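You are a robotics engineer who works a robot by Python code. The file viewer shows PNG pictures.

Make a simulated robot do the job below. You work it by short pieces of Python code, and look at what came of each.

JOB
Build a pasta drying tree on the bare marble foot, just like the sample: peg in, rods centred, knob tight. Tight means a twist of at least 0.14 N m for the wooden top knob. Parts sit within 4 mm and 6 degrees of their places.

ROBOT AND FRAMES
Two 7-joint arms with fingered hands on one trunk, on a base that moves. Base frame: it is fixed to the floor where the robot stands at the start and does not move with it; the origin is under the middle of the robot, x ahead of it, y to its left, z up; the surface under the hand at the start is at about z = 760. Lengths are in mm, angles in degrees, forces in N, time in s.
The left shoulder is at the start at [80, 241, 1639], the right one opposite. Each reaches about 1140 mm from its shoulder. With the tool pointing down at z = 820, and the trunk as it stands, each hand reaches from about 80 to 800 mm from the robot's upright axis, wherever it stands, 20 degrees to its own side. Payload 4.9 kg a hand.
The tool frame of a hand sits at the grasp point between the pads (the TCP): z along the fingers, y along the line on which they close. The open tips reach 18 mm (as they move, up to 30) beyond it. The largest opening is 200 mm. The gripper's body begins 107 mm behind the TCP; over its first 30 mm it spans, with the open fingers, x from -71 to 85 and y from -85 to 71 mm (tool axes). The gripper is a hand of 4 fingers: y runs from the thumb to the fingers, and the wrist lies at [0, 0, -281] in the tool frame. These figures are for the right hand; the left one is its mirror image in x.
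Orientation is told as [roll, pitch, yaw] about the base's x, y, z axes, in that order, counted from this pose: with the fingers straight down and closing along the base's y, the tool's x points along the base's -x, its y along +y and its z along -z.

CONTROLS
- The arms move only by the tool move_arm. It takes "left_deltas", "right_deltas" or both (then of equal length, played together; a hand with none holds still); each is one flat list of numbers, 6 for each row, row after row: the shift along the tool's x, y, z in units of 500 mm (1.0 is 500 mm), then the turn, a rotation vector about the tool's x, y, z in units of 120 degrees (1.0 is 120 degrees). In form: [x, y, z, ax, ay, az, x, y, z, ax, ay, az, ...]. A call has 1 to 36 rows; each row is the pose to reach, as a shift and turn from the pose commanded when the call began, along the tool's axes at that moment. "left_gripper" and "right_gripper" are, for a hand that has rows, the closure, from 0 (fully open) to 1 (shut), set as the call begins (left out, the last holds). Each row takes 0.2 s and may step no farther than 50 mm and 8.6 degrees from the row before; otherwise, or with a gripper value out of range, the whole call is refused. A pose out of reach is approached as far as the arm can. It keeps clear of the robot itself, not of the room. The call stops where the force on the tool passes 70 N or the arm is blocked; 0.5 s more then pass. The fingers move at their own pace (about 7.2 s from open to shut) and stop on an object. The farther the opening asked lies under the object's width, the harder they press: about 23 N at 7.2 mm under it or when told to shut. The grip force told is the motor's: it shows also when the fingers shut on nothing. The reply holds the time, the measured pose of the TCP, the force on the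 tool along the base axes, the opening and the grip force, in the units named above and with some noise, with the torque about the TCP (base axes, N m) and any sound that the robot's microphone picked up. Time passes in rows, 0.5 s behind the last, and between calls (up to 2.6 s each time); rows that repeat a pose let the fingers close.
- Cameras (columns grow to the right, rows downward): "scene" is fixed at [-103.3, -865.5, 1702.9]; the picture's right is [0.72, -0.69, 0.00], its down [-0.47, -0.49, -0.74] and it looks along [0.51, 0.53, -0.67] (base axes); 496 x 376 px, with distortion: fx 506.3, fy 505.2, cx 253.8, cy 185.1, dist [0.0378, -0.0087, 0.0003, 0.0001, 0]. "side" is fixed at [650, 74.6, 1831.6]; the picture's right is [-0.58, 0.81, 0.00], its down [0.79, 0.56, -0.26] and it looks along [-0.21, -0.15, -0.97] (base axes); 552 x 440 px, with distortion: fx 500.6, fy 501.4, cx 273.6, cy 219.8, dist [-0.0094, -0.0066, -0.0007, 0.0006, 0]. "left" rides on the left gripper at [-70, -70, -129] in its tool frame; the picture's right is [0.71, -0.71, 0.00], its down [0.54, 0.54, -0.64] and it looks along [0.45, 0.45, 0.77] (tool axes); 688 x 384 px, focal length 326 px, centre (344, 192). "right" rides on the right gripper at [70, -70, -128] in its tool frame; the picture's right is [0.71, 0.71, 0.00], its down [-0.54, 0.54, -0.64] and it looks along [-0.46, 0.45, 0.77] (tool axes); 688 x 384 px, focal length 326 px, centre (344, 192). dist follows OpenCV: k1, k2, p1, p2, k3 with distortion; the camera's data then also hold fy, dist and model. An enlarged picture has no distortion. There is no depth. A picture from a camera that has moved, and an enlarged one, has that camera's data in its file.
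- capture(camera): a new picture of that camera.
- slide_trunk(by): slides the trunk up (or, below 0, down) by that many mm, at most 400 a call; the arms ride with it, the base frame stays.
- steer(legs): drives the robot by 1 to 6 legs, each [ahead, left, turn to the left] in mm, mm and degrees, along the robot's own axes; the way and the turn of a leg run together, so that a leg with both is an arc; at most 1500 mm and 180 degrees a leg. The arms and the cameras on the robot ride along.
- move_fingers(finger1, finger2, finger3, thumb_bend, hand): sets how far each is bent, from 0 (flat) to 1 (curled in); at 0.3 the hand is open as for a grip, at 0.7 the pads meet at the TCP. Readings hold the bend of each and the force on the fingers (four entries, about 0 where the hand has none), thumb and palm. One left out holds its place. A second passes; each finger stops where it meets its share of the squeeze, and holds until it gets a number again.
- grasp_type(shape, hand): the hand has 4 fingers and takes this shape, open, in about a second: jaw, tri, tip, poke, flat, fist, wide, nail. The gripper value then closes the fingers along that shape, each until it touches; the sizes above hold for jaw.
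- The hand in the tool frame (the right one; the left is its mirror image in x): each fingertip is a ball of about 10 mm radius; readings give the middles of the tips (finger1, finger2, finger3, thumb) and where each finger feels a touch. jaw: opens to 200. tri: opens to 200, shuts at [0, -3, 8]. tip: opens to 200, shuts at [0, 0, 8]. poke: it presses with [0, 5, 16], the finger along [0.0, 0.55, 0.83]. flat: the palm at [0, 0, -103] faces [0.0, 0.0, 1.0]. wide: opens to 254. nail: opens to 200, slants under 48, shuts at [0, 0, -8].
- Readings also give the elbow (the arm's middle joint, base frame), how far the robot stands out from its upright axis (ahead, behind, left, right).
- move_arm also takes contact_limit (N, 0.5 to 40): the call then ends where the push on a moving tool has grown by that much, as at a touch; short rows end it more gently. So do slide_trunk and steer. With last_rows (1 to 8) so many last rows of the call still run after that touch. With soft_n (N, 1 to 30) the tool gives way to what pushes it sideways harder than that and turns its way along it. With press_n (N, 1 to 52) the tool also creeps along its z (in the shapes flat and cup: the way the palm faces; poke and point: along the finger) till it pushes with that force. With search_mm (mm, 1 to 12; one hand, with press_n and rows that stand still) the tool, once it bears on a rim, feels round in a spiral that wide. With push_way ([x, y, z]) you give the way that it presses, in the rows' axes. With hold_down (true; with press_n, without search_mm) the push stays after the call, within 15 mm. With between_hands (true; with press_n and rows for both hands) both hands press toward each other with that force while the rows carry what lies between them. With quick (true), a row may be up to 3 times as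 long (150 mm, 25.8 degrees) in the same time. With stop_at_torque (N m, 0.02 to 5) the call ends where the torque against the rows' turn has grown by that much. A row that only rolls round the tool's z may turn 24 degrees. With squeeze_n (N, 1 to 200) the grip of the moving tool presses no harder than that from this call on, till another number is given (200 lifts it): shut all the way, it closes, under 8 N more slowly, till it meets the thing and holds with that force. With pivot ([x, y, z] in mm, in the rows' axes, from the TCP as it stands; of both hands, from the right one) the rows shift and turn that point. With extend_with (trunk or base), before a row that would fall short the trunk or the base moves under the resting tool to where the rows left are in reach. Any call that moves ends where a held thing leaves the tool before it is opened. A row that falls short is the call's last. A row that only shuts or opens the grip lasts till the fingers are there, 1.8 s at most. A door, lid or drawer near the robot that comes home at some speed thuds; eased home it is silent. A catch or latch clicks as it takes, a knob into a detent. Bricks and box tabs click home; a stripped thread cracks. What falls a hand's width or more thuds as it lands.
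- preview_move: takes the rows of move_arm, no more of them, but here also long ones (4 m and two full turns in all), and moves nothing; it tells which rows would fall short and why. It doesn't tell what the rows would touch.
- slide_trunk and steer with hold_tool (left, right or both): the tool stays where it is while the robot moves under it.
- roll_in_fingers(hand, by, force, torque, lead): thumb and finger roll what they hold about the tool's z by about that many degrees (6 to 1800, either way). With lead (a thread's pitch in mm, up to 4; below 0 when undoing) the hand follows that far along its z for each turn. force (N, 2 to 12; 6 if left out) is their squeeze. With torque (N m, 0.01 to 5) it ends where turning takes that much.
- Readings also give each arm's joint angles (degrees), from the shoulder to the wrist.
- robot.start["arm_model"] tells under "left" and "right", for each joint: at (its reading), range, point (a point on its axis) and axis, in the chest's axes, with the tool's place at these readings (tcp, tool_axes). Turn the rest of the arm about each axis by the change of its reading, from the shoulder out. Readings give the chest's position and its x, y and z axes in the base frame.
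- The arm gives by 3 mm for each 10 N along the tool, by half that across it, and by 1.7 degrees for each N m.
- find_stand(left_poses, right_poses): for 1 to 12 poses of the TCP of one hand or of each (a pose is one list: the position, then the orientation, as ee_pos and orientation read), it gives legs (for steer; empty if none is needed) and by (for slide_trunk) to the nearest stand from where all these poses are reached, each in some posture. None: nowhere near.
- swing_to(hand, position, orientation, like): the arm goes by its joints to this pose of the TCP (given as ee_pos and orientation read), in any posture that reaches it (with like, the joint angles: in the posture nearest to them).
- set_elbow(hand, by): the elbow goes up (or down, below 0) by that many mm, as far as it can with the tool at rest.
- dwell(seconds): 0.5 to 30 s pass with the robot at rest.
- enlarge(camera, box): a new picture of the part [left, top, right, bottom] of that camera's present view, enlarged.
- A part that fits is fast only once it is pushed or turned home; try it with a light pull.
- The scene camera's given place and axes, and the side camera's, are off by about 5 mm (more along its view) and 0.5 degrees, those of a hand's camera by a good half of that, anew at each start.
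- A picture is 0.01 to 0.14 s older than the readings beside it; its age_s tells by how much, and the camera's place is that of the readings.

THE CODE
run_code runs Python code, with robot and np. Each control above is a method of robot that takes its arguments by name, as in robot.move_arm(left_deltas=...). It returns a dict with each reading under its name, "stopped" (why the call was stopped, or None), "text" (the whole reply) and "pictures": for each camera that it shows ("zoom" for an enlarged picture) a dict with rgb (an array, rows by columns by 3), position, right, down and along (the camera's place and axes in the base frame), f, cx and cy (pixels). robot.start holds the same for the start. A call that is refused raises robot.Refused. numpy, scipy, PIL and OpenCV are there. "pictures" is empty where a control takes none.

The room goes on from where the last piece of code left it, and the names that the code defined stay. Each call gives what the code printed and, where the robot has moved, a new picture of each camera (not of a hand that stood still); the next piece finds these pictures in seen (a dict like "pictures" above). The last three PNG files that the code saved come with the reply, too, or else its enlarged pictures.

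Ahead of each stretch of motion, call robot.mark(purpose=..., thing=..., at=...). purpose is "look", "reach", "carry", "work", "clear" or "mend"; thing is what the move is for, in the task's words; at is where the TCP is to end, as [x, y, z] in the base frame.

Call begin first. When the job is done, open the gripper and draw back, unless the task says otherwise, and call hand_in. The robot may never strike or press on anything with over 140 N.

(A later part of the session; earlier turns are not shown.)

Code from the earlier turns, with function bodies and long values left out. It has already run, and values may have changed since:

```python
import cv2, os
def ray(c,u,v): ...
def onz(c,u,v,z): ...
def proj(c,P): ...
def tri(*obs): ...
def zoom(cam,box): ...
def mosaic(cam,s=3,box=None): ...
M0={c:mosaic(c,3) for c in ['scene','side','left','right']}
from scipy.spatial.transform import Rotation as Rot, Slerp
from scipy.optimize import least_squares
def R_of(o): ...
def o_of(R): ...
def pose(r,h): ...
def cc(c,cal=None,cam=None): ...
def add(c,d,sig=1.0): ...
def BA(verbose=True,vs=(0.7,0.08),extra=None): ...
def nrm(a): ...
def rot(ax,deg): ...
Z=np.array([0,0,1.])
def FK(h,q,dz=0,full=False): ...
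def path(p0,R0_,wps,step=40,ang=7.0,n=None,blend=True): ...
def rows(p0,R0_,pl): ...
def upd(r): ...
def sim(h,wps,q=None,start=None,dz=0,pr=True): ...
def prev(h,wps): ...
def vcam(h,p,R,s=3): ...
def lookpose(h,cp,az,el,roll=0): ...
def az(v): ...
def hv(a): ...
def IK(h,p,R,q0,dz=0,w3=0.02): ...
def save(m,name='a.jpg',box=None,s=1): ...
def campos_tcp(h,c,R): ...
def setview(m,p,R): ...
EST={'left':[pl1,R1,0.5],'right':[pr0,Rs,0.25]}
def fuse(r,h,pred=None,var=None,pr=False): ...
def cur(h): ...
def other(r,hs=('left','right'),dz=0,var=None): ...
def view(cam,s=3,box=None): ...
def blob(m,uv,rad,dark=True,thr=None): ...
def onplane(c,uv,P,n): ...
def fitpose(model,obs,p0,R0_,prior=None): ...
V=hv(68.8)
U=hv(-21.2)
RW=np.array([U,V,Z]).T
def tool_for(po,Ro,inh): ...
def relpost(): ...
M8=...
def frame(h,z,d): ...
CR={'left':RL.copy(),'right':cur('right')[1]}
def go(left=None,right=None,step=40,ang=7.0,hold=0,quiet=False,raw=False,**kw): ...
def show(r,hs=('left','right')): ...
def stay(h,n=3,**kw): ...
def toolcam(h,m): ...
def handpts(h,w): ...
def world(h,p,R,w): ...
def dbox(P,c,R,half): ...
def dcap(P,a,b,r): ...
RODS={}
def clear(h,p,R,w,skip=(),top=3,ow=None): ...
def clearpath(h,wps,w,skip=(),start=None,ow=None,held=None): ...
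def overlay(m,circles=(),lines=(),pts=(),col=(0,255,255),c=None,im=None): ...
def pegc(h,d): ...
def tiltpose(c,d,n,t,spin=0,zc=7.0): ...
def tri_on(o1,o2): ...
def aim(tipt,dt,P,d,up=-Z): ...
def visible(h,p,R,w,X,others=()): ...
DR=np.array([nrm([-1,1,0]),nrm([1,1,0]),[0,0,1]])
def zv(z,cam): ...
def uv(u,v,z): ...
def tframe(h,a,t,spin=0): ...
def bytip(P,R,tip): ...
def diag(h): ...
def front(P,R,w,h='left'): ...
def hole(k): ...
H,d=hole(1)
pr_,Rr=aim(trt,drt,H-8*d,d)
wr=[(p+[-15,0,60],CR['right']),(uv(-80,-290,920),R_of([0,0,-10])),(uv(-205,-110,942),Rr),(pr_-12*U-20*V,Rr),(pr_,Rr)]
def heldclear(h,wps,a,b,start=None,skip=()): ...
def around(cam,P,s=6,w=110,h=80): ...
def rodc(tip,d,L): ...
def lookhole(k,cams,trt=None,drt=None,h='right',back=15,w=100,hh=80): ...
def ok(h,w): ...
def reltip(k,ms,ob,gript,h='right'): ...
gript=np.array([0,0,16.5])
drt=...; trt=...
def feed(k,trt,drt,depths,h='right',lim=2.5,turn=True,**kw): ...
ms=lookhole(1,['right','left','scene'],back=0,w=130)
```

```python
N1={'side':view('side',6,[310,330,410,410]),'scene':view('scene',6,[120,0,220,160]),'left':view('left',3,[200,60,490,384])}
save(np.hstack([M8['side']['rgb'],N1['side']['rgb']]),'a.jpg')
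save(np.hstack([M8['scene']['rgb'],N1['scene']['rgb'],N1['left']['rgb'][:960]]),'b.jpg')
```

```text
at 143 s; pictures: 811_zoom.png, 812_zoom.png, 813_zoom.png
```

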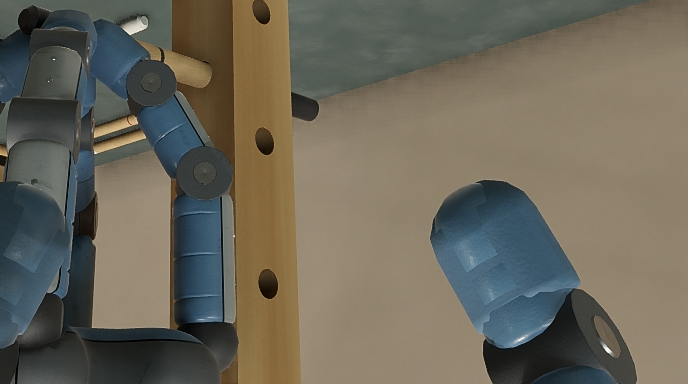

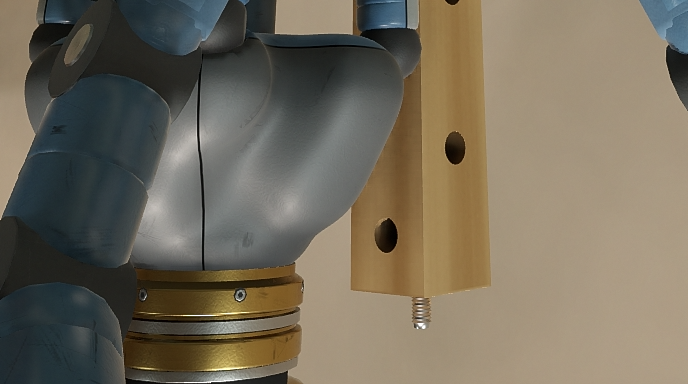

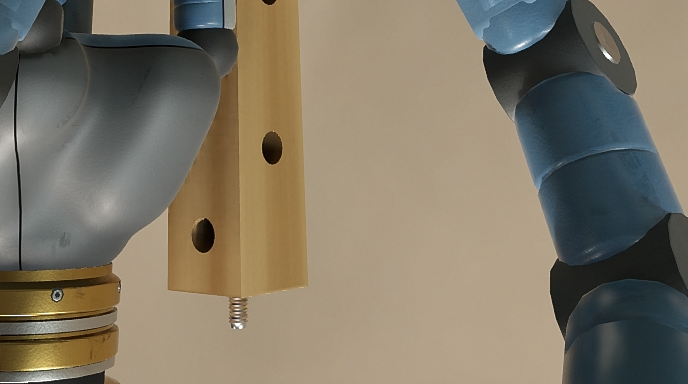

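View /workdir/runs/start0/a.jpg

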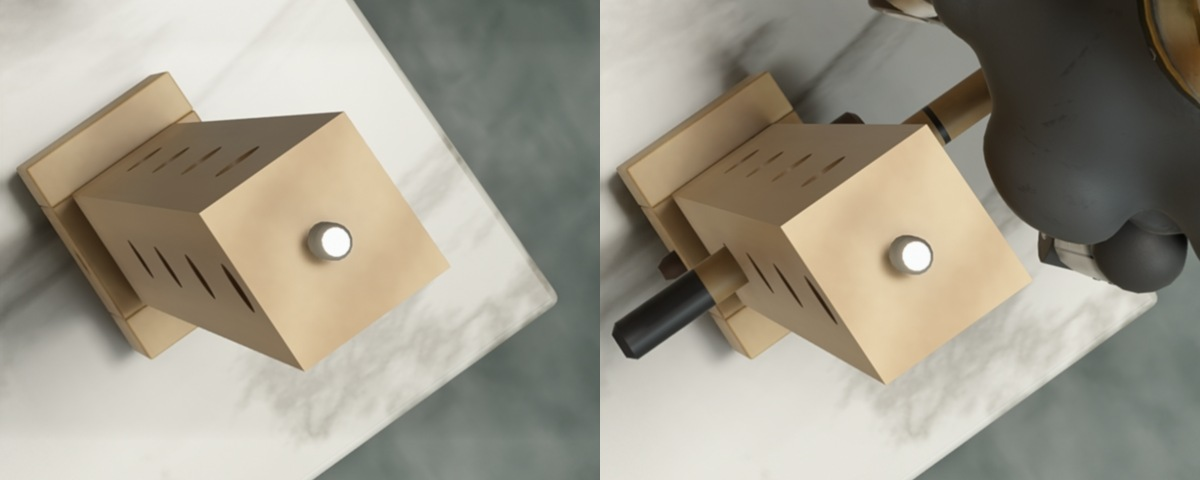

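View /workdir/runs/start0/b.jpg

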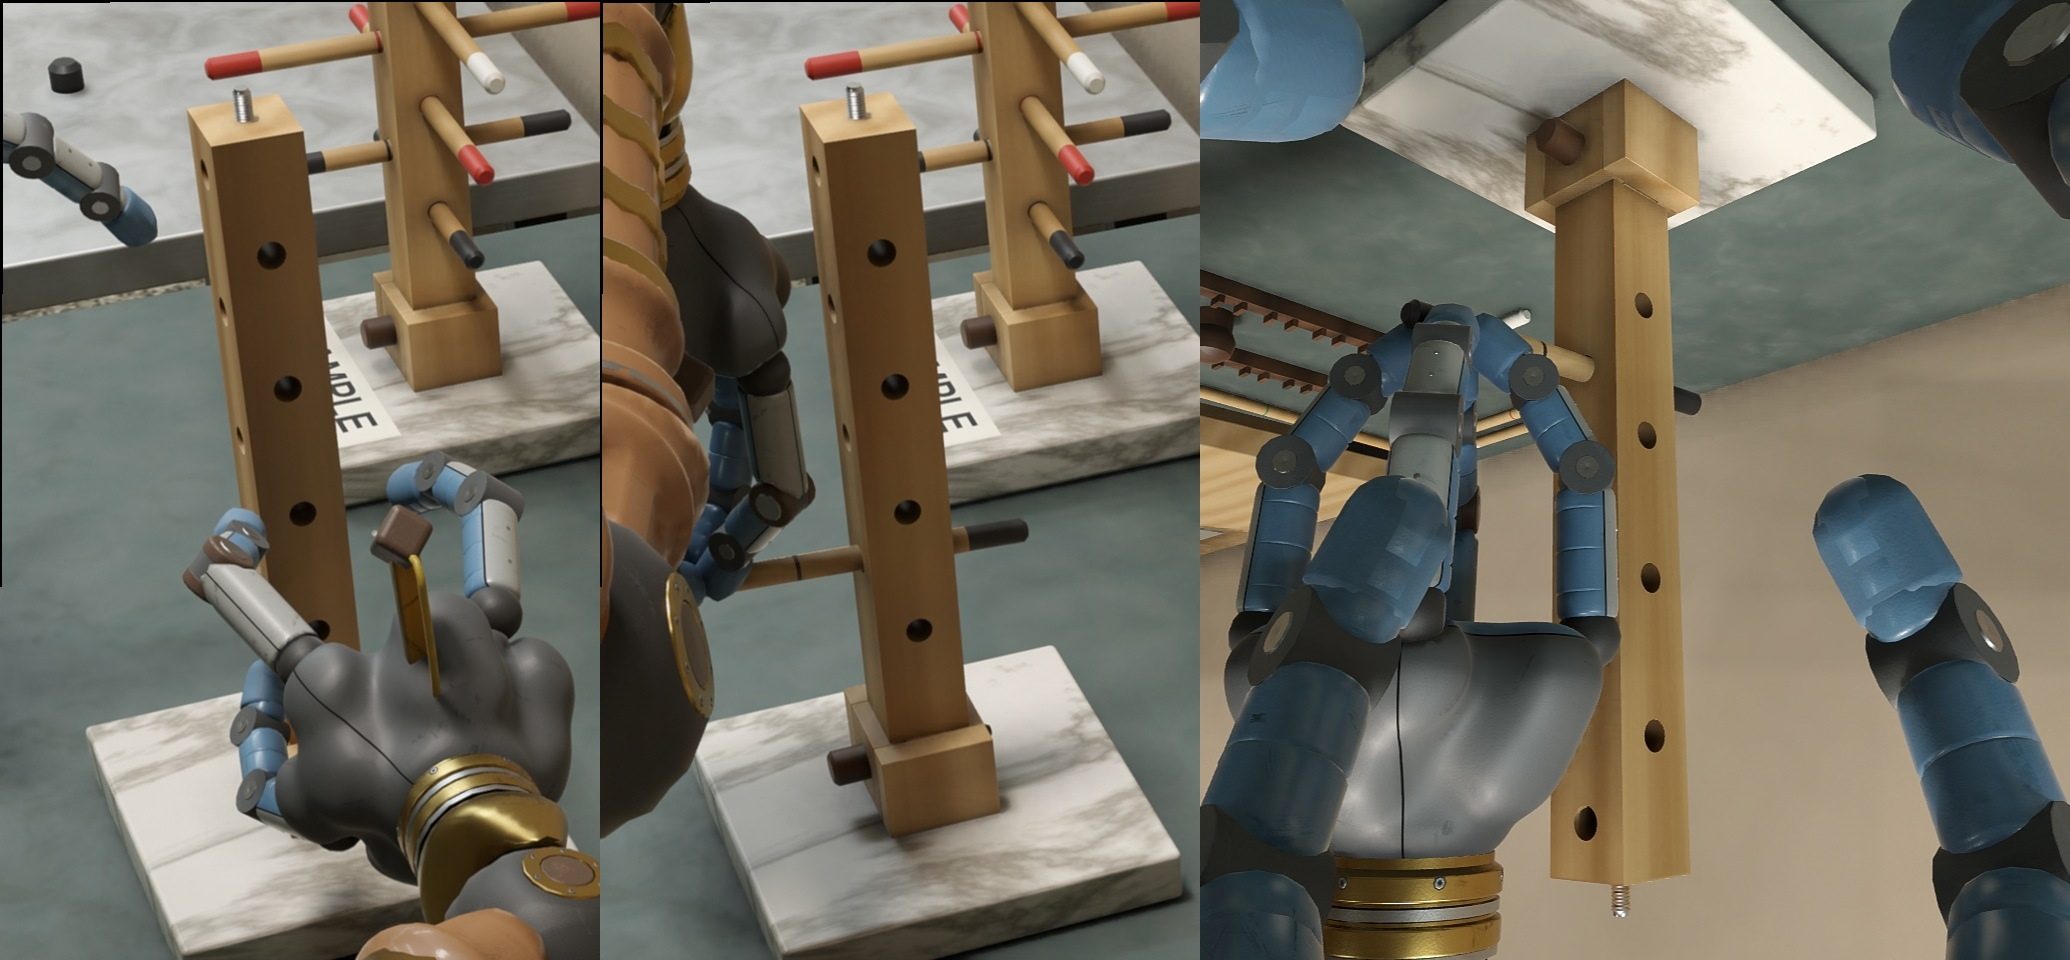

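```python
def pusher(P,R,d,w=4): return P-d*(w/2+10)*0.7071-8*R[:,2],R
H,d=hole(1); p,R=cur('right'); endp=H-(180-82)*d
Rp_=frame('right',-Z,V); pb=pusher(endp-17*d,Rp_,d)
robot.mark(purpose='reach',thing='black-tipped rod',at=pb[0].round().tolist())
r=stay('right',1,right_gripper=0.86,squeeze_n=200)
print(RW.T@(pb[0]-p))
r=go(right=[(p+7*Z-4*d,Rp_),(p+9*Z-18*d,Rp_),(p+9*Z-33*d,Rp_),(pb[0]+14*Z,Rp_),(pb[0]+5*Z,Rp_),pb],raw=True,right_gripper=0.98)
RODS['K2']=[H-98*d,H+82*d]
N2={'scene':around('scene',H-20*d,6,110,60),'side':around('side',H,6,110,60)}
save(np.hstack([overlay(m,[(H+s*d,d,6) for s in(-98,-68,-30,52,82)]+[(H,d,6.5)]) for m in N2.values()]),'a.png',s=1.3)
```

```text
t 144.2 stopped: None {}
  right p [503.4, 221.3, 946.7] o [-0.8, -0.4, 22.0] F [0.4, 0.2, 0.9] T [-0.02, 0.01, -0.01] w 28.2 gf 0.0 ff [0.1, 0.0, 0.0, 0.1, 0.0, 0.0] q [ -33.   24.  -21.   83.    8. -106.  -58.]
    tips [[23.2, -0.1, 7.4], [0.6, 23.1, 8.0], [-24.0, 0.7, 8.8], [-0.2, -24.1, 9.7]] {'right_mean force': [0.24, -0.07, -0.37]}
[-47.79   0.69  -9.89]
    right est [458.95 239.06 936.74] ee-pred [-0.42  0.64  1.01] cam-pred [-1.07  0.31  0.77]
    ang err [-0.13  0.05 -0.1 ]
t 145.9 stopped: None {}
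  right p [458.8, 239.5, 937.4] o [-0.1, 0.1, 23.7] F [0.0, -0.2, -0.5] T [0.02, 0.01, 0.04] w 5.9 gf 0.2 ff [0.0, 0.0, 0.0, 0.1, 0.0, 0.0] q [ -37.   22.  -20.   85.    8. -105.  -56.]
    tips [[11.6, 0.1, 7.7], [-0.2, 11.9, 8.0], [-11.8, -0.1, 7.6], [-0.5, -12.0, 7.8]] {}
at 146 s; pictures: scene, right, side, a.png
```

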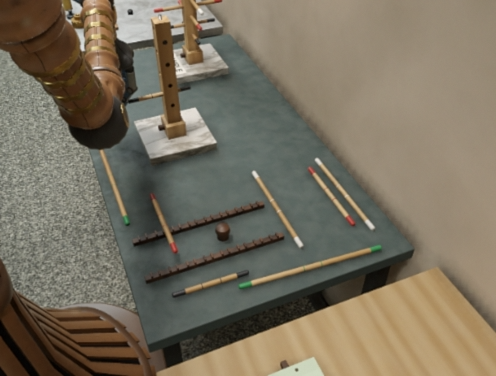

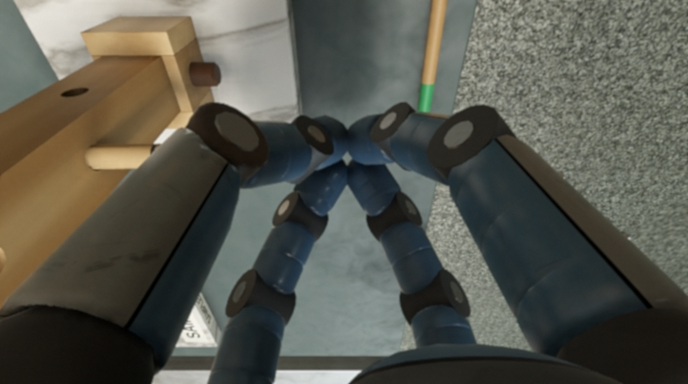

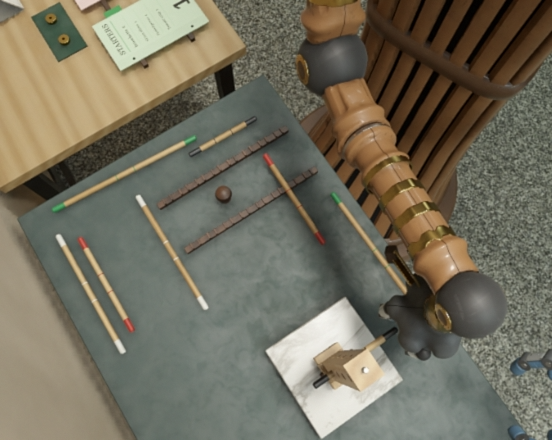

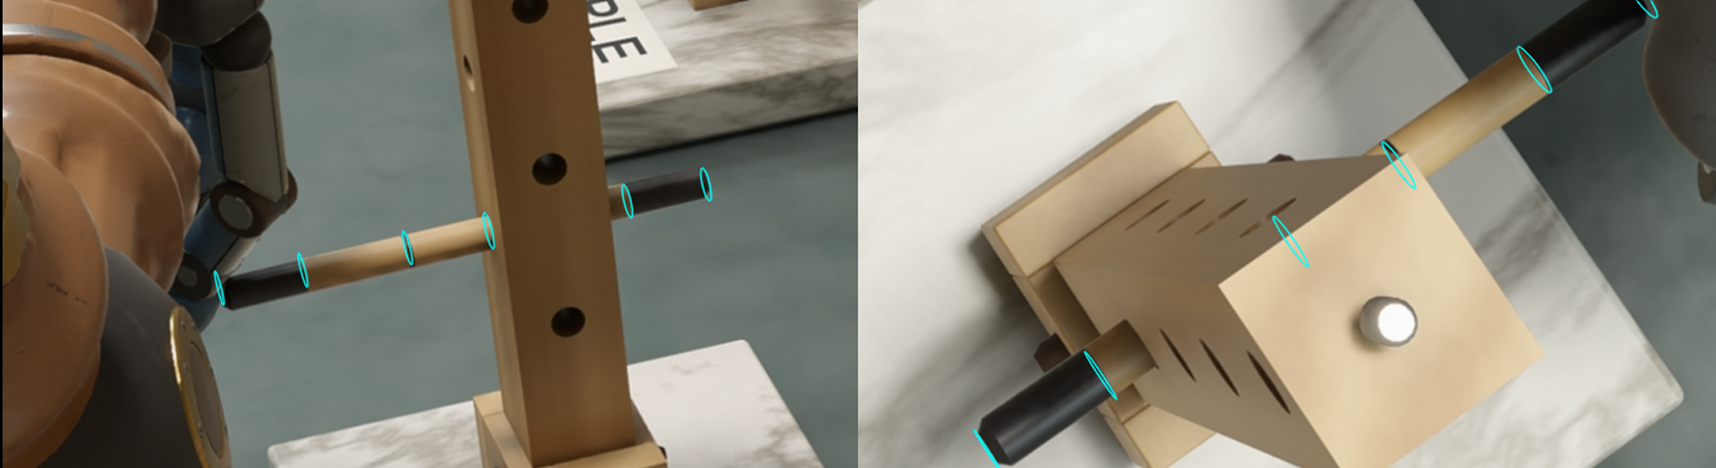

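```python
pl=[pusher(H+s*d+z_*Z,Rp_,d) for s,z_ in[(-111,-1.5),(-107,-1.6),(-102,-1.6),(-97,-1.4),(-92,-1.2),(-87,-1),(-83,-.8),(-80.5,-.7),(-79,-.7)]]
robot.mark(purpose='work',thing='black-tipped rod',at=pl[-1][0].round().tolist())
r=go(right=pl,raw=True,contact_limit=3)
def checkrod(k,L,cams=('scene','side'),s=5):
    H,d=hole(k); C=H+20*d; ims=[]; ms={}
    for cam in cams:
        base=robot.capture(camera=cam)['pictures'][cam]; H_,W_=base['rgb'].shape[:2]; base['cam']=cam
        if cam in EST: setview(base,*cur(cam))
        q=np.array([proj(cc(base),C+x*d) for x in(-L/2,L/2)]); lo=np.maximum(q.min(0)-18,0).astype(int); hi=np.minimum(q.max(0)+18,[W_,H_]).astype(int)
        m=view(cam,s,[lo[0],lo[1],hi[0],hi[1]]); ms[cam]=m
        ims.append(overlay(m,[(C+x*d,d,7.5) for x in(-L/2,-L/2+30,L/2-30,L/2)]))
    hmax=max(i.shape[0] for i in ims); im=np.hstack([np.pad(i,((0,hmax-i.shape[0]),(0,0),(0,0))) for i in ims])
    save(im,'a.png',s=min(2,1500/im.shape[1])); return ms
ms=checkrod(1,180)
```

```text
right est [492.81 226.4  935.8 ] ee-pred [-0.58  1.55  0.14] cam-pred [1.06 1.33 1.39]
    ang err [-0.13  0.05 -0.1 ]
t 147.9 stopped: None {}
  right p [492.2, 227.4, 935.7] o [-0.1, 0.1, 23.7] F [-0.5, -0.5, -0.6] T [-0.02, 0.01, 0.01] w 4.4 gf 0.0 ff [0.0, 0.0, 0.1, 0.0, 0.0, 0.0] q [ -35.   24.  -20.   82.    8. -104.  -59.]
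    tips [[13.7, 0.1, 9.2], [-0.3, 12.8, 8.6], [-12.8, 0.3, 9.6], [-0.1, -12.6, 8.4]] {}
at 148 s; pictures: scene, right, side, a.png
```

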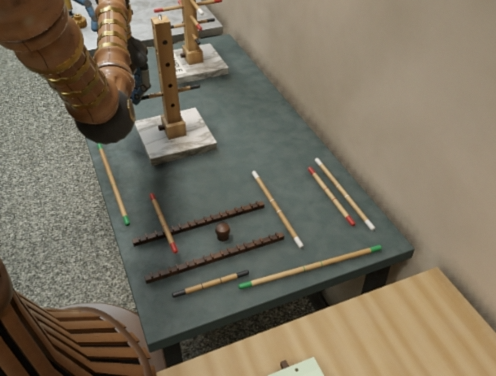

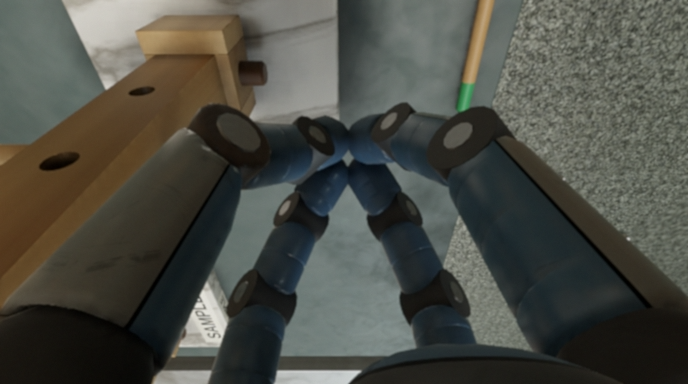

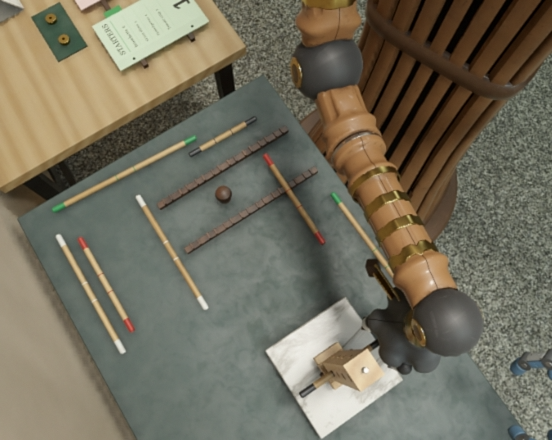

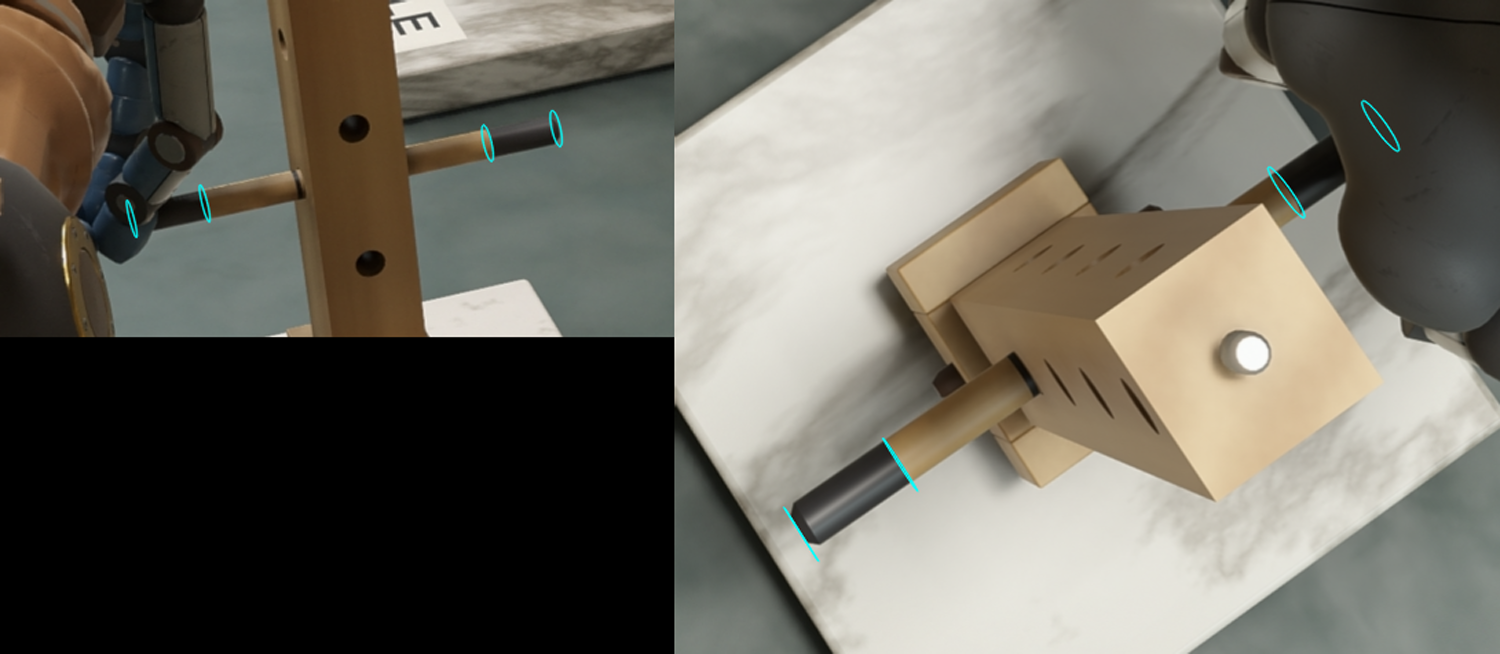

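```python
H,d=hole(1); RODS['K2']=[H-70*d,H+110*d]
LEN={'K':180,'R':240,'W':300,'G':360}
def pickpose(n,end,back,spin):
    a,b=RODS[n] if end==0 else RODS[n][::-1]; e=nrm((b-a)*[1,1,0]); P=a+back*e; P[2]=779.5
    return P,frame('right',-Z,rot(Z,spin)@e),e
def mid(Ra,Rb,s=0.5): return Slerp([0,1],Rot.from_matrix([Ra,Rb]))(s).as_matrix()
def rodedges(m,a,b,z=767.0,n=40,rng=14):
    c=cc(m); e=nrm(b-a); out=[]; img=m['rgb'].astype(np.float32); warm=(img[...,0]-img[...,2])/(img.sum(2)+30)
    for s in np.linspace(34,np.linalg.norm(b-a)-34,n):
        P=a+s*e; nn=nrm(np.cross(e,P-c['position'])); t=np.arange(-rng,rng,0.05); q=np.array([proj(c,P+x*nn) for x in(t[0],t[-1])])
        if q.min()<1 or q[:,0].max()>img.shape[1]-2 or q[:,1].max()>img.shape[0]-2 or (P-c['position'])@c['along']<20: continue
        Q=P+t[:,None]*nn-c['position']; zz=Q@c['along']; mx=(c['cx']+c['f']*(Q@c['right'])/zz).astype(np.float32); my=(c['cy']+c['f']*(Q@c['down'])/zz).astype(np.float32)
        v=cv2.remap(warm,mx[None],my[None],cv2.INTER_LINEAR)[0]; k=np.flatnonzero(np.diff(np.r_[0,v>0.085,0].astype(int))).reshape(-1,2)
        for i,j in k:
            if i>0 and j<len(t) and 10.8<(j-i)*0.05<13.4: out.append((s,P+(t[i]+t[j-1])/2*nn,(j-i)*0.05))
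    return out
def refine(n,m,pr=True):
    a,b=RODS[n]; e=nrm(b-a); c=cc(m); E=rodedges(m,a,b); l=np.cross(Z,e); up=np.cross(e,l)
    if len(E)<2: print(n,'no edges'); return None
    s=np.array([x[0] for x in E]); off=np.array([(c['position']+(x[1]-c['position'])*((a-c['position'])@up)/((x[1]-c['position'])@up)-a)@l for x in E])
    k=np.polyfit(s,off,1); print(n,m['cam'],'edges',len(E),'s',s.min().round(),s.max().round(),'offset ends',np.polyval(k,[s.min(),s.max()]),'rms',np.std(off-np.polyval(k,s)).round(2),'width',np.mean([x[2] for x in E]).round(1)); return s,off
SV=view('side',3,[30,100,450,370])
for n in('K1','R1','R2','W1','W2','G1','G2'): refine(n,SV); refine(n,M0['side'])
pk,Rk,e=pickpose('K1',1,22,0); print(pk,o_of(Rk))
p,R=cur('right'); wr=[(p-35*U,CR['right']),(np.array([370,40,915.]),mid(R,Rk,0.4)),(pk+[10,30,70],Rk),(pk+[0,0,28],Rk)]
clearpath('right',wr,34); sim('right',wr+[(pk,Rk)]); ok('right',wr+[(pk,Rk)]); print(clear('right',pk,Rk,36,skip=['table']))
```

```text
K1 side edges 23 s 34.0 146.0 offset ends [0.97 0.85] rms 0.03 width 13.3
K1 side edges 31 s 34.0 146.0 offset ends [0.99 0.89] rms 0.03 width 13.3
R1 no edges
R1 side edges 10 s 157.0 206.0 offset ends [-1.11 -0.94] rms 0.02 width 13.2
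R2 side edges 40 s 34.0 206.0 offset ends [-0.77 -0.45] rms 0.03 width 12.9
R2 side edges 40 s 34.0 206.0 offset ends [-0.81 -0.5 ] rms 0.03 width 13.0
W1 side edges 39 s 34.0 266.0 offset ends [-0.02 -1.  ] rms 0.04 width 12.9
W1 side edges 38 s 34.0 266.0 offset ends [-0.02 -1.07] rms 0.04 width 13.0
W2 side edges 39 s 34.0 266.0 offset ends [-0.55 -0.6 ] rms 0.04 width 12.9
W2 side edges 39 s 34.0 266.0 offset ends [-0.6  -0.58] rms 0.04 width 13.0
G1 side edges 23 s 49.0 326.0 offset ends [-1.34 -1.36] rms 0.05 width 13.3
G1 side edges 19 s 169.0 326.0 offset ends [-1.39 -1.34] rms 0.04 width 13.3
G2 side edges 21 s 34.0 191.0 offset ends [-0.11 -0.6 ] rms 0.06 width 13.0
G2 side edges 23 s 34.0 326.0 offset ends [-0.1  -1.16] rms 0.03 width 12.8
[ 254.61 -273.94  779.5 ] [  0.     0.   -67.93]
  clear right [(4.6, 'K2', 'dist'), (20.3, 'K1', 'dist'), (24.1, 'post', 'palm'), (29.0, 'table', 'dist'), (32.0, 'rail0', 'dist')]
  sim right [460. 239. 936.] q [ -37.   22.  -20.   84.    8. -105.  -56.] err 0.0 elbow [ 235. -103. 1151.]
  sim right [370.  40. 915.] q [ -30.   -6.  -12.  114.   -1. -109.  -35.] err 0.0 elbow [  71. -231. 1101.]
  sim right [ 265. -244.  850.] q [-17. -36.   9. 127.   5. -91. -12.] err 0.0 elbow [-143. -310. 1167.]
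  sim right [ 255. -274.  808.] q [-15. -37.  11. 121.   7. -84. -17.] err 0.0 elbow [-151. -307. 1170.]
  sim right [ 255. -274.  780.] q [-15. -37.  11. 117.   7. -81. -17.] err 0.0 elbow [-145. -305. 1167.]
[(3.2, 'K1', 'dist'), (16.4, 'rail0', 'dist'), (51.1, 'R1', 'mid')]
at 148 s; pictures: scene, side, 846_zoom.png, 847_zoom.png, 848_zoom.png
```

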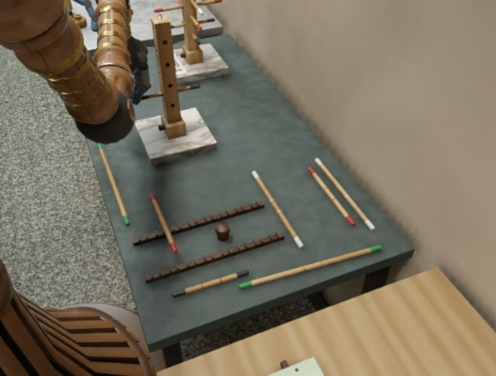

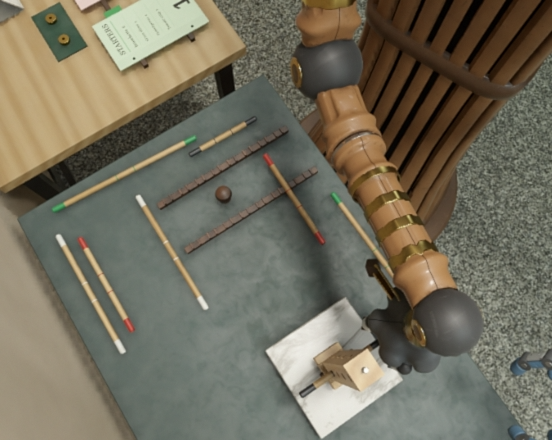

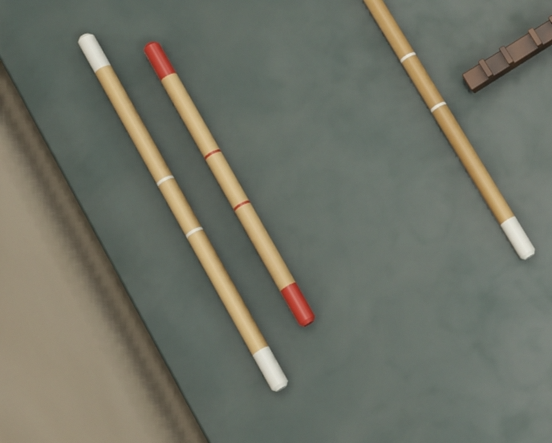

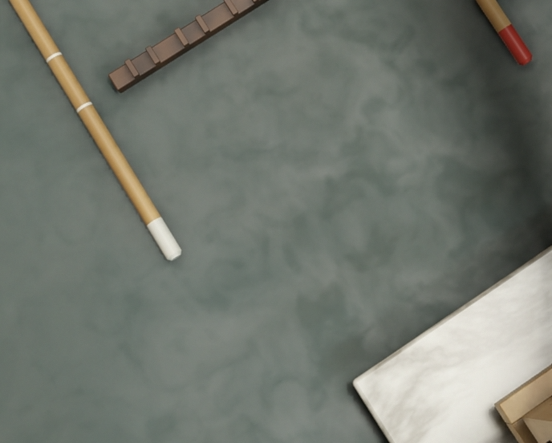

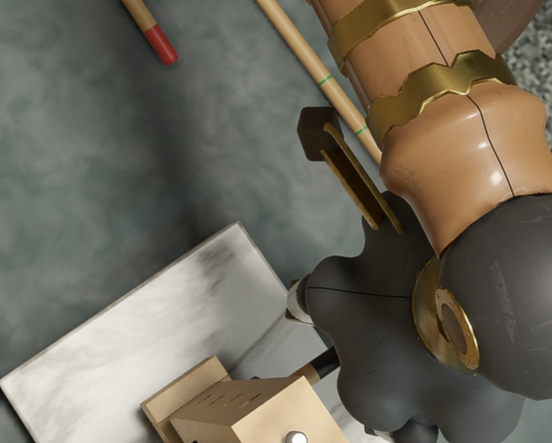

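```python
robot.mark(purpose='reach',thing='second black-tipped rod',at=pk.round().tolist())
wr=[(p-14*U,CR['right']),(p-40*U,CR['right'])]+wr[1:]
pl=wr[:2]+path(*wr[1],wr[2:],32,6.5)
r=go(right=pl,raw=True,right_gripper=0.82)
A=view('right',4,[260,60,440,345]); res=refine('K1',A)
a,b=RODS['K1']; save(overlay(A,[(b+s*e,e,6) for s in(2.5,30,68,112,150)]),'a.png',s=0.7)
```

```text
right est [ 256.24 -273.42  807.43] ee-pred [ 2.49  0.74 -0.3 ] cam-pred [0.82 0.35 0.25]
    ang err [ 0.21 -0.24  0.13]
t 153.4 stopped: None {}
  right p [257.1, -273.2, 807.2] o [0.3, 0.1, -67.8] F [-0.4, -0.2, -0.5] T [-0.01, 0.03, 0.01] w 35.6 gf 0.1 ff [0.0, 0.0, 0.0, 0.0, 0.1, 0.0] q [-10. -37.   9. 121.   6. -84. -20.]
    tips [[28.2, -0.2, 8.7], [0.0, 27.3, 8.0], [-27.7, -0.5, 8.0], [-0.7, -28.1, 7.7]] {}
K1 right edges 38 s 34.0 146.0 offset ends [1.08 1.2 ] rms 0.04 width 12.3
at 153 s; pictures: scene, right, side, a.png
```

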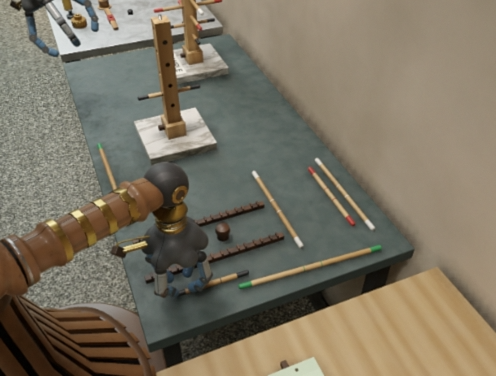

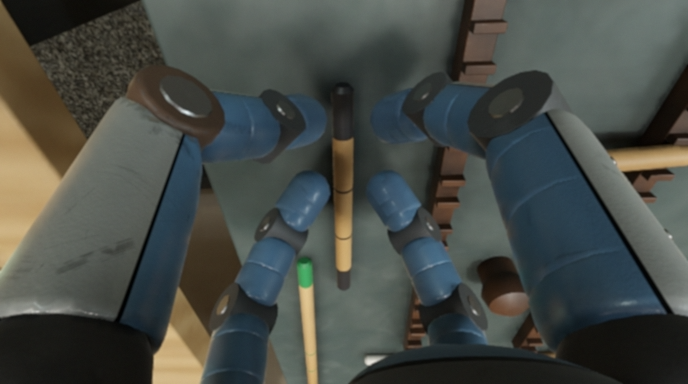

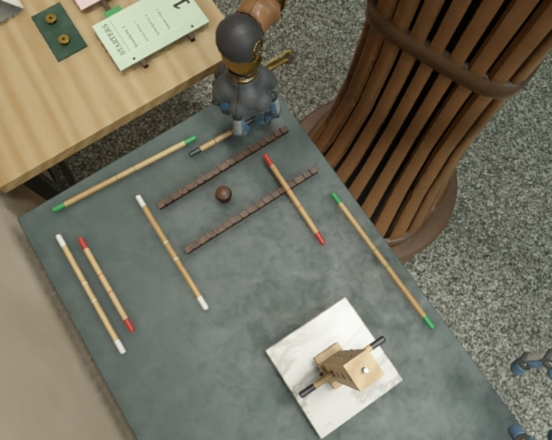

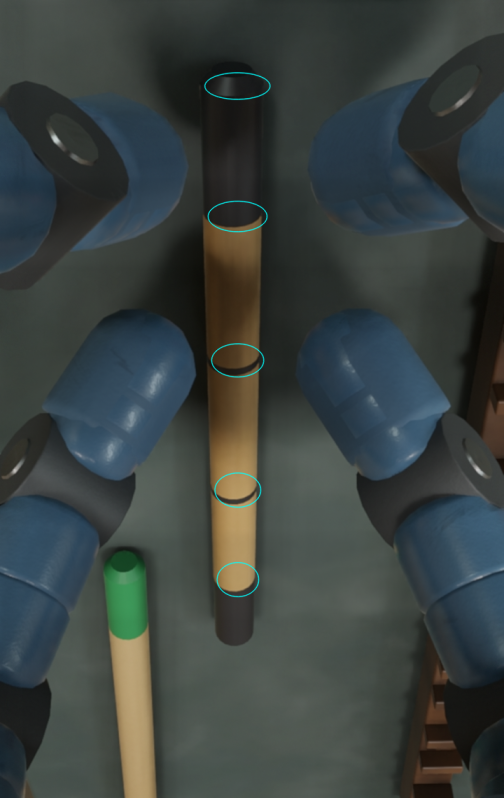

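```python
def shiftrod(n,o0,o1=None,al=0):
    a,b=RODS[n]; e=nrm(b-a); l=np.cross(Z,e); RODS[n]=[a+o0*l+al*e,b+(o0 if o1 is None else o1)*l+al*e]
shiftrod('K1',1.35,1.45,0.7); pk,Rk,e=pickpose('K1',1,22,0)
def descend(pk,Rk,h='right',zs=(20,12,6,3,1.5,.5,-.5,-1.3,-2),lim=3.5,**kw):
    return go(**{h:[(pk+z_*Z,Rk) for z_ in zs]},raw=True,contact_limit=lim,**kw)
r=descend(pk,Rk)
A0=view('right',4,[280,90,420,345])
r=stay('right',2,right_gripper=1.0,squeeze_n=9); diag('right')
A1=view('right',4,[280,90,420,345])
save(np.hstack([A0['rgb'],A1['rgb']]),'a.png',s=0.8)
```

```text
right est [ 253.17 -275.36  779.85] ee-pred [-0.41 -0.61  1.9 ] cam-pred [ 0.03 -0.    3.05]
    ang err [ 0.21 -0.24  0.1 ]
t 155.7 stopped: stopped in row 8 (right hand): the force on the tool changed by as much as was asked; the commanded pose now lies on the row's line, as far along as the tool got {'stopped in row 8 (right hand)': "the force on the tool changed by as much as was asked; the commanded pose now lies on the row's line, as far along as the tool got"}
  right p [253.0, -275.6, 779.4] o [0.3, 0.1, -67.8] F [-0.2, -0.1, 0.5] T [0.01, 0.01, 0.02] w 35.8 gf 0.2 ff [0.3, 0.1, 0.4, 0.1, 0.1, 0.1] q [-10. -37.   9. 117.   6. -81. -20.]
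    tips [[27.7, 0.1, 7.8], [0.0, 27.3, 8.0], [-27.7, -0.5, 8.0], [-0.7, -28.1, 7.7]] {'right_touch': [[25.9, -5.7, 19.9], None, [-25.9, -6.2, 19.7], None]}
t 157.3 stopped: None {}
  right p [251.9, -275.2, 779.6] o [0.3, 0.1, -67.8] F [0.2, -0.4, 5.0] T [0.03, -0.01, 0.0] w 18.2 gf 4.7 ff [3.7, 2.8, 3.2, 0.0, 3.2, 0.0] q [-10. -37.   9. 117.   6. -81. -20.]
    tips [[15.4, 1.2, 6.8], [1.2, 15.9, 6.2], [-15.4, -0.5, 6.9], [0.6, -15.1, 5.6]] {'right_mean force': [-0.04, 0.03, 2.42], 'right_touch': [[9.7, -2.2, 11.1], [-1.9, 10.0, 11.5], [-9.9, 3.3, 11.7], [3.8, -11.1, 11.0]]}
   tips [[-10.0, 11.7, 6.8], [10.4, 12.1, 6.2], [10.5, -11.2, 6.9], [-11.1, -10.3, 5.6]] touch [[-8.4, 5.3, 11.1], [8.4, 5.7, 11.5], [9.3, -4.7, 11.7], [-10.5, -5.2, 11.0]]
at 157 s; pictures: scene, right, side, a.png
```

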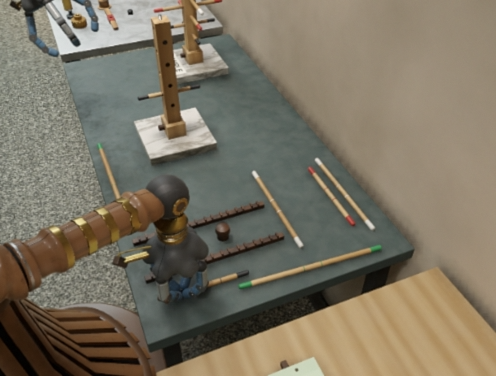

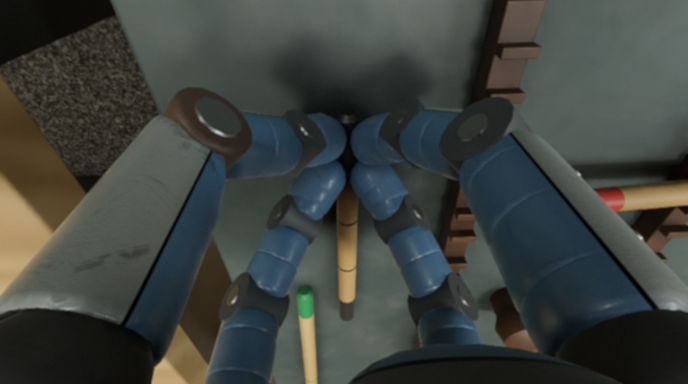

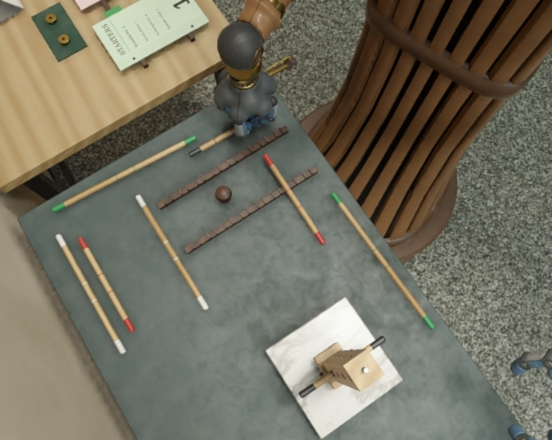

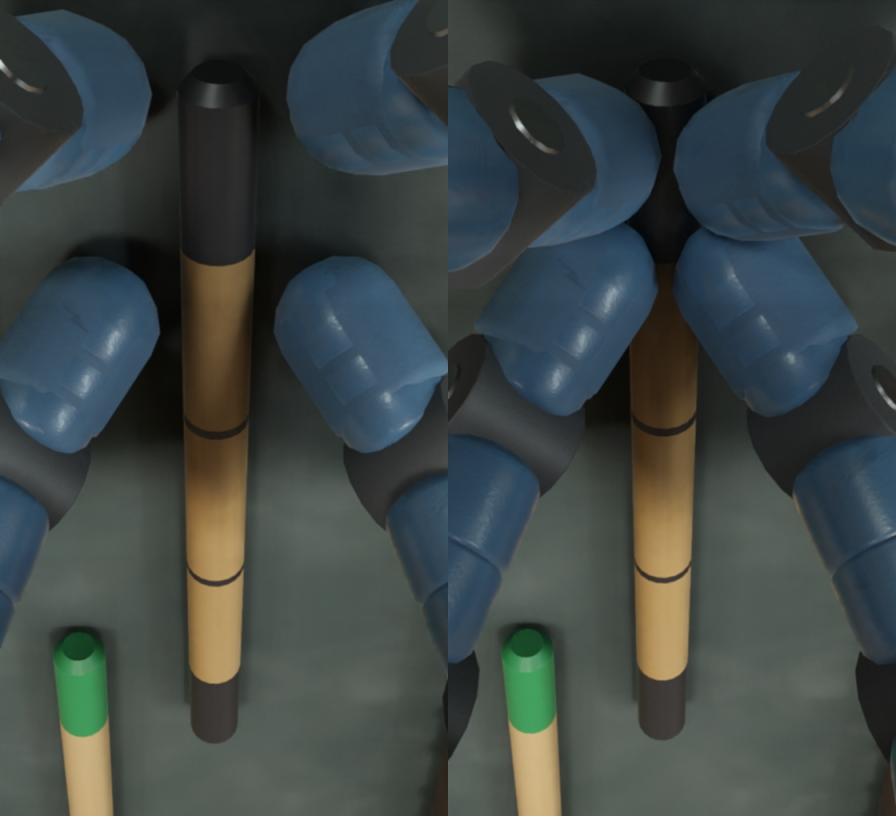

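```python
p,R=cur('right'); H,d=hole(0)
robot.mark(purpose='carry',thing='second black-tipped rod',at=(H-75*d+16*Z).round().tolist())
r=go(right=[(p+z_*Z,CR['right']) for z_ in(2,4.5,8,13,18)],raw=True); diag('right')
A2=view('right',4,[280,90,420,345]); p,R=cur('right')
C2=around('scene',p+75*e-15*Z,6,110,60)
save(np.hstack([A1['rgb'],A2['rgb']]),'a.png',s=0.8)
save(overlay(C2,[(p-14*Z+(s-22)*e,e,6) for s in(68,112,150,177.5)]),'b.png',s=1.5)
```

```text
right est [ 253.13 -275.07  797.89] ee-pred [ 0.54  0.6  -0.29] cam-pred [ 0.27 -0.1  -0.25]
    ang err [ 0.08 -0.1   0.04]
t 158.7 stopped: None {}
  right p [253.5, -274.6, 797.7] o [0.3, 0.1, -67.8] F [0.0, -0.3, 0.3] T [0.01, -0.01, 0.02] w 16.6 gf 9.4 ff [6.9, 5.8, 5.9, 0.0, 5.1, 0.1] q [-10. -37.   9. 120.   6. -83. -20.]
    tips [[13.5, 1.1, 6.8], [1.8, 13.6, 5.8], [-13.9, -2.3, 6.3], [0.7, -14.0, 5.9]] {'right_touch': [[10.3, -0.6, 14.7], [-0.8, 9.8, 14.2], [-9.9, 1.3, 13.1], [3.7, -11.8, 14.0]]}
   tips [[-8.8, 10.3, 6.8], [8.3, 10.9, 5.8], [8.2, -11.5, 6.3], [-10.4, -9.4, 5.9]] touch [[-7.7, 6.9, 14.7], [7.5, 6.4, 14.2], [7.9, -6.1, 13.1], [-11.0, -5.7, 14.0]]
at 159 s; pictures: scene, right, side, a.png, b.png
```

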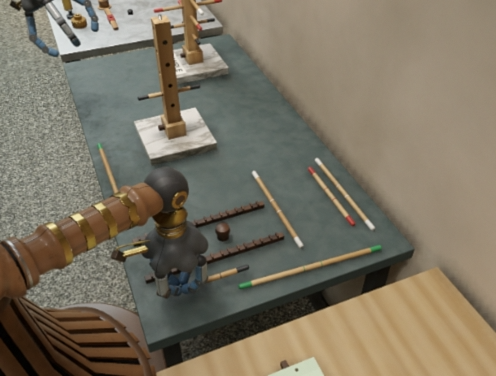

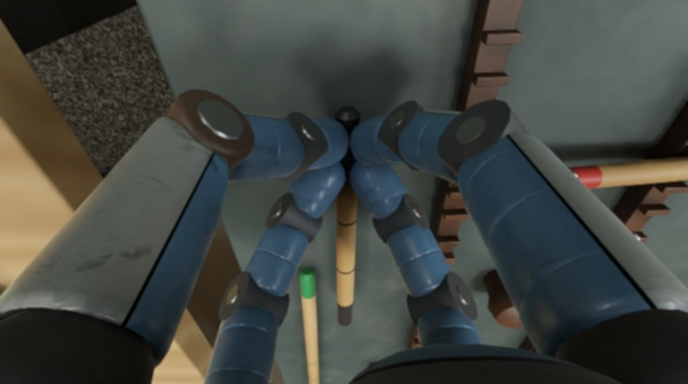

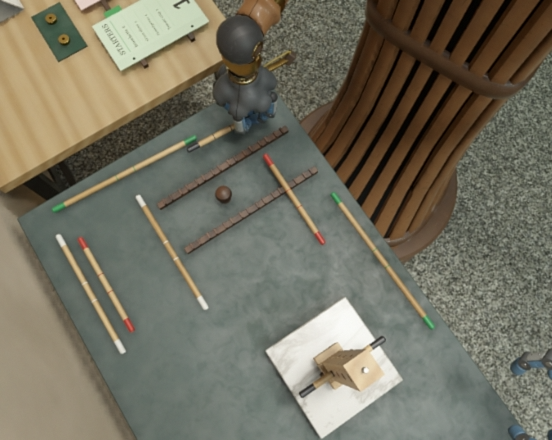

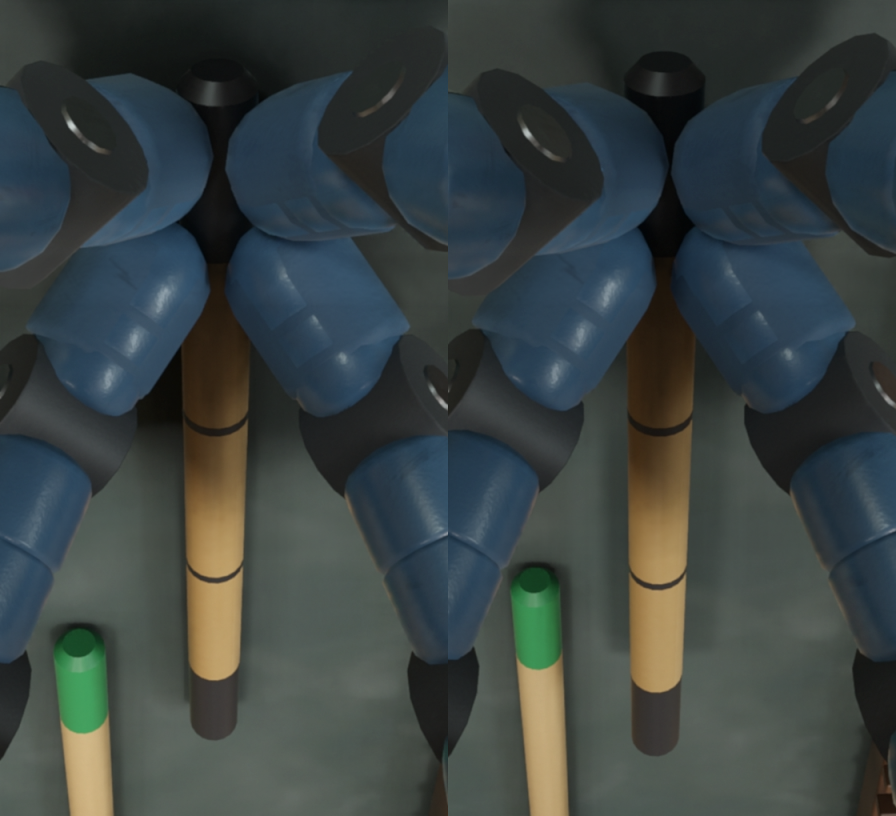

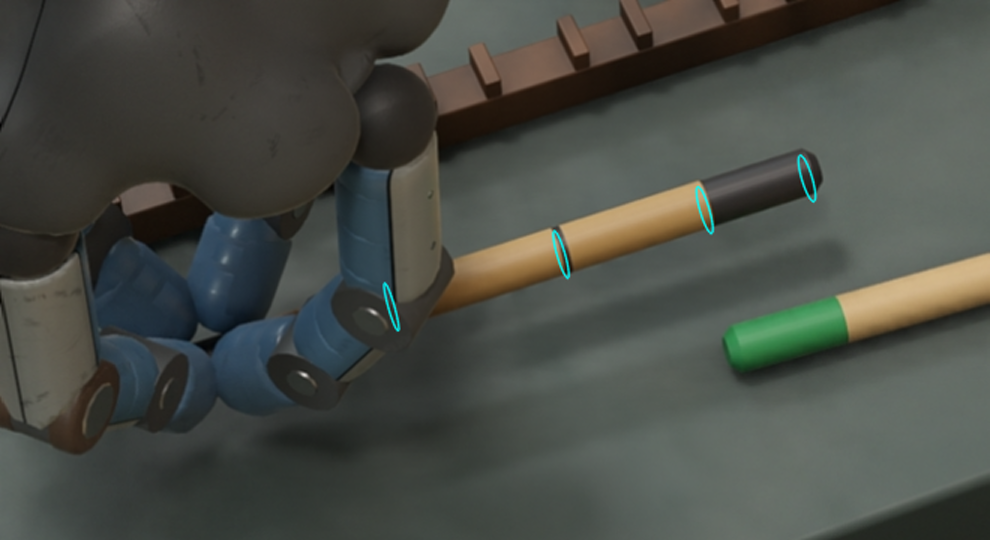

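```python
RODS.pop('K1')
X,er=tri((cc(C2),709/1.5,203/1.5),(cc(A2),260,840)); gript=np.array([0,0,15.0]); xt=R.T@(X-p); drt=nrm(xt-gript); trt=xt+30*drt; print(er,DR@trt)
pr_,Rr=aim(trt,drt,H-9*d,d); print(pr_,o_of(Rr))
wr=[(p+[5,10,60],CR['right']),(np.array([420,-120,905.]),mid(R,Rr,0.7)),(pr_-30*d,Rr),(pr_,Rr)]
clearpath('right',wr,10); heldclear('right',wr,trt-6*drt,trt-180*drt); sim('right',wr+[(pr_+93*d,Rr)]); ok('right',wr+[(pr_+93*d,Rr)]); print(clear('right',pr_+93*d,Rr,10))
r=go(right=wr,step=24,ang=6); diag('right')
ms=lookhole(0,['right','left','side'],trt,drt)
```

```text
[0.32, 0.32] [158.96  -1.67  10.63]
[525.05  12.13 910.55] [-1.03  1.05 24.39]
  clear right [(24.6, 'table', 'dist'), (37.2, 'rail0', 'dist'), (59.8, 'R1', 'dist'), (87.5, 'knob', 'dist'), (94.7, 'rail1', 'dist')]
  held [('post', 9.1), ('table', 18.7), ('G1', 26.6), ('K2', 35.4), ('rail0', 48.6)]
  sim right [ 258. -265.  858.] q [-10. -37.   9. 128.   6. -91. -19.] err 0.0 elbow [-156. -286. 1168.]
  sim right [ 420. -120.  905.] q [ -18.  -10.   -1.  118.   -1. -108.  -68.] err 0.0 elbow [  39. -250. 1102.]
  sim right [514. -16. 911.] q [ -23.    6.   -5.  101.   -0. -108.  -87.] err 0.0 elbow [ 157. -200. 1109.]
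  sim right [525.  12. 911.] q [ -24.    9.   -6.   97.    0. -108.  -84.] err 0.0 elbow [ 176. -188. 1115.]
  sim right [559.  99. 911.] q [ -29.   19.   -8.   84.    2. -104.  -77.] err 0.0 elbow [ 234. -144. 1140.]
[(1.8, 'post', 'palm'), (32.5, 'stud', 'wrist'), (38.8, 'K2', 'prox')]
    right est [525.69  11.52 909.93] ee-pred [ 0.45  0.27 -0.45] cam-pred [ 1.25 -2.22 -1.2 ]
    ang err [-0.07  0.24 -0.39]
t 163.8 stopped: None {}
  right p [525.5, 12.4, 910.1] o [-1.0, 1.3, 24.0] F [-0.6, 0.7, -1.0] T [-0.01, 0.03, 0.01] w 16.7 gf 8.8 ff [7.1, 6.2, 7.4, 0.0, 5.5, 0.0] q [ -36.    9.    6.   98.   -2. -108.  -85.]
    tips [[13.5, 1.1, 6.8], [1.8, 13.6, 5.8], [-13.8, -3.1, 6.3], [-0.5, -13.7, 5.4]] {'right_touch': [[10.4, -1.1, 15.0], [-1.1, 9.7, 14.7], [-10.7, 1.2, 15.5], [3.7, -12.1, 14.0]]}
   tips [[-8.8, 10.3, 6.8], [8.3, 10.9, 5.8], [7.6, -12.0, 6.3], [-9.3, -10.0, 5.4]] touch [[-8.1, 6.6, 15.0], [7.6, 6.1, 14.7], [8.4, -6.7, 15.5], [-11.2, -5.9, 14.0]]
right hole [301.5 301.5] last circle [288.1 247.3] cap [289.8 128. ]
left hole [346.2 224.4] last circle [317.9 235.8] cap [243.5 264.6]
side hole [331.7 284.8] last circle [303.7 254.4] cap [252.4 176.2]
at 164 s; pictures: scene, right, side, a.png
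```

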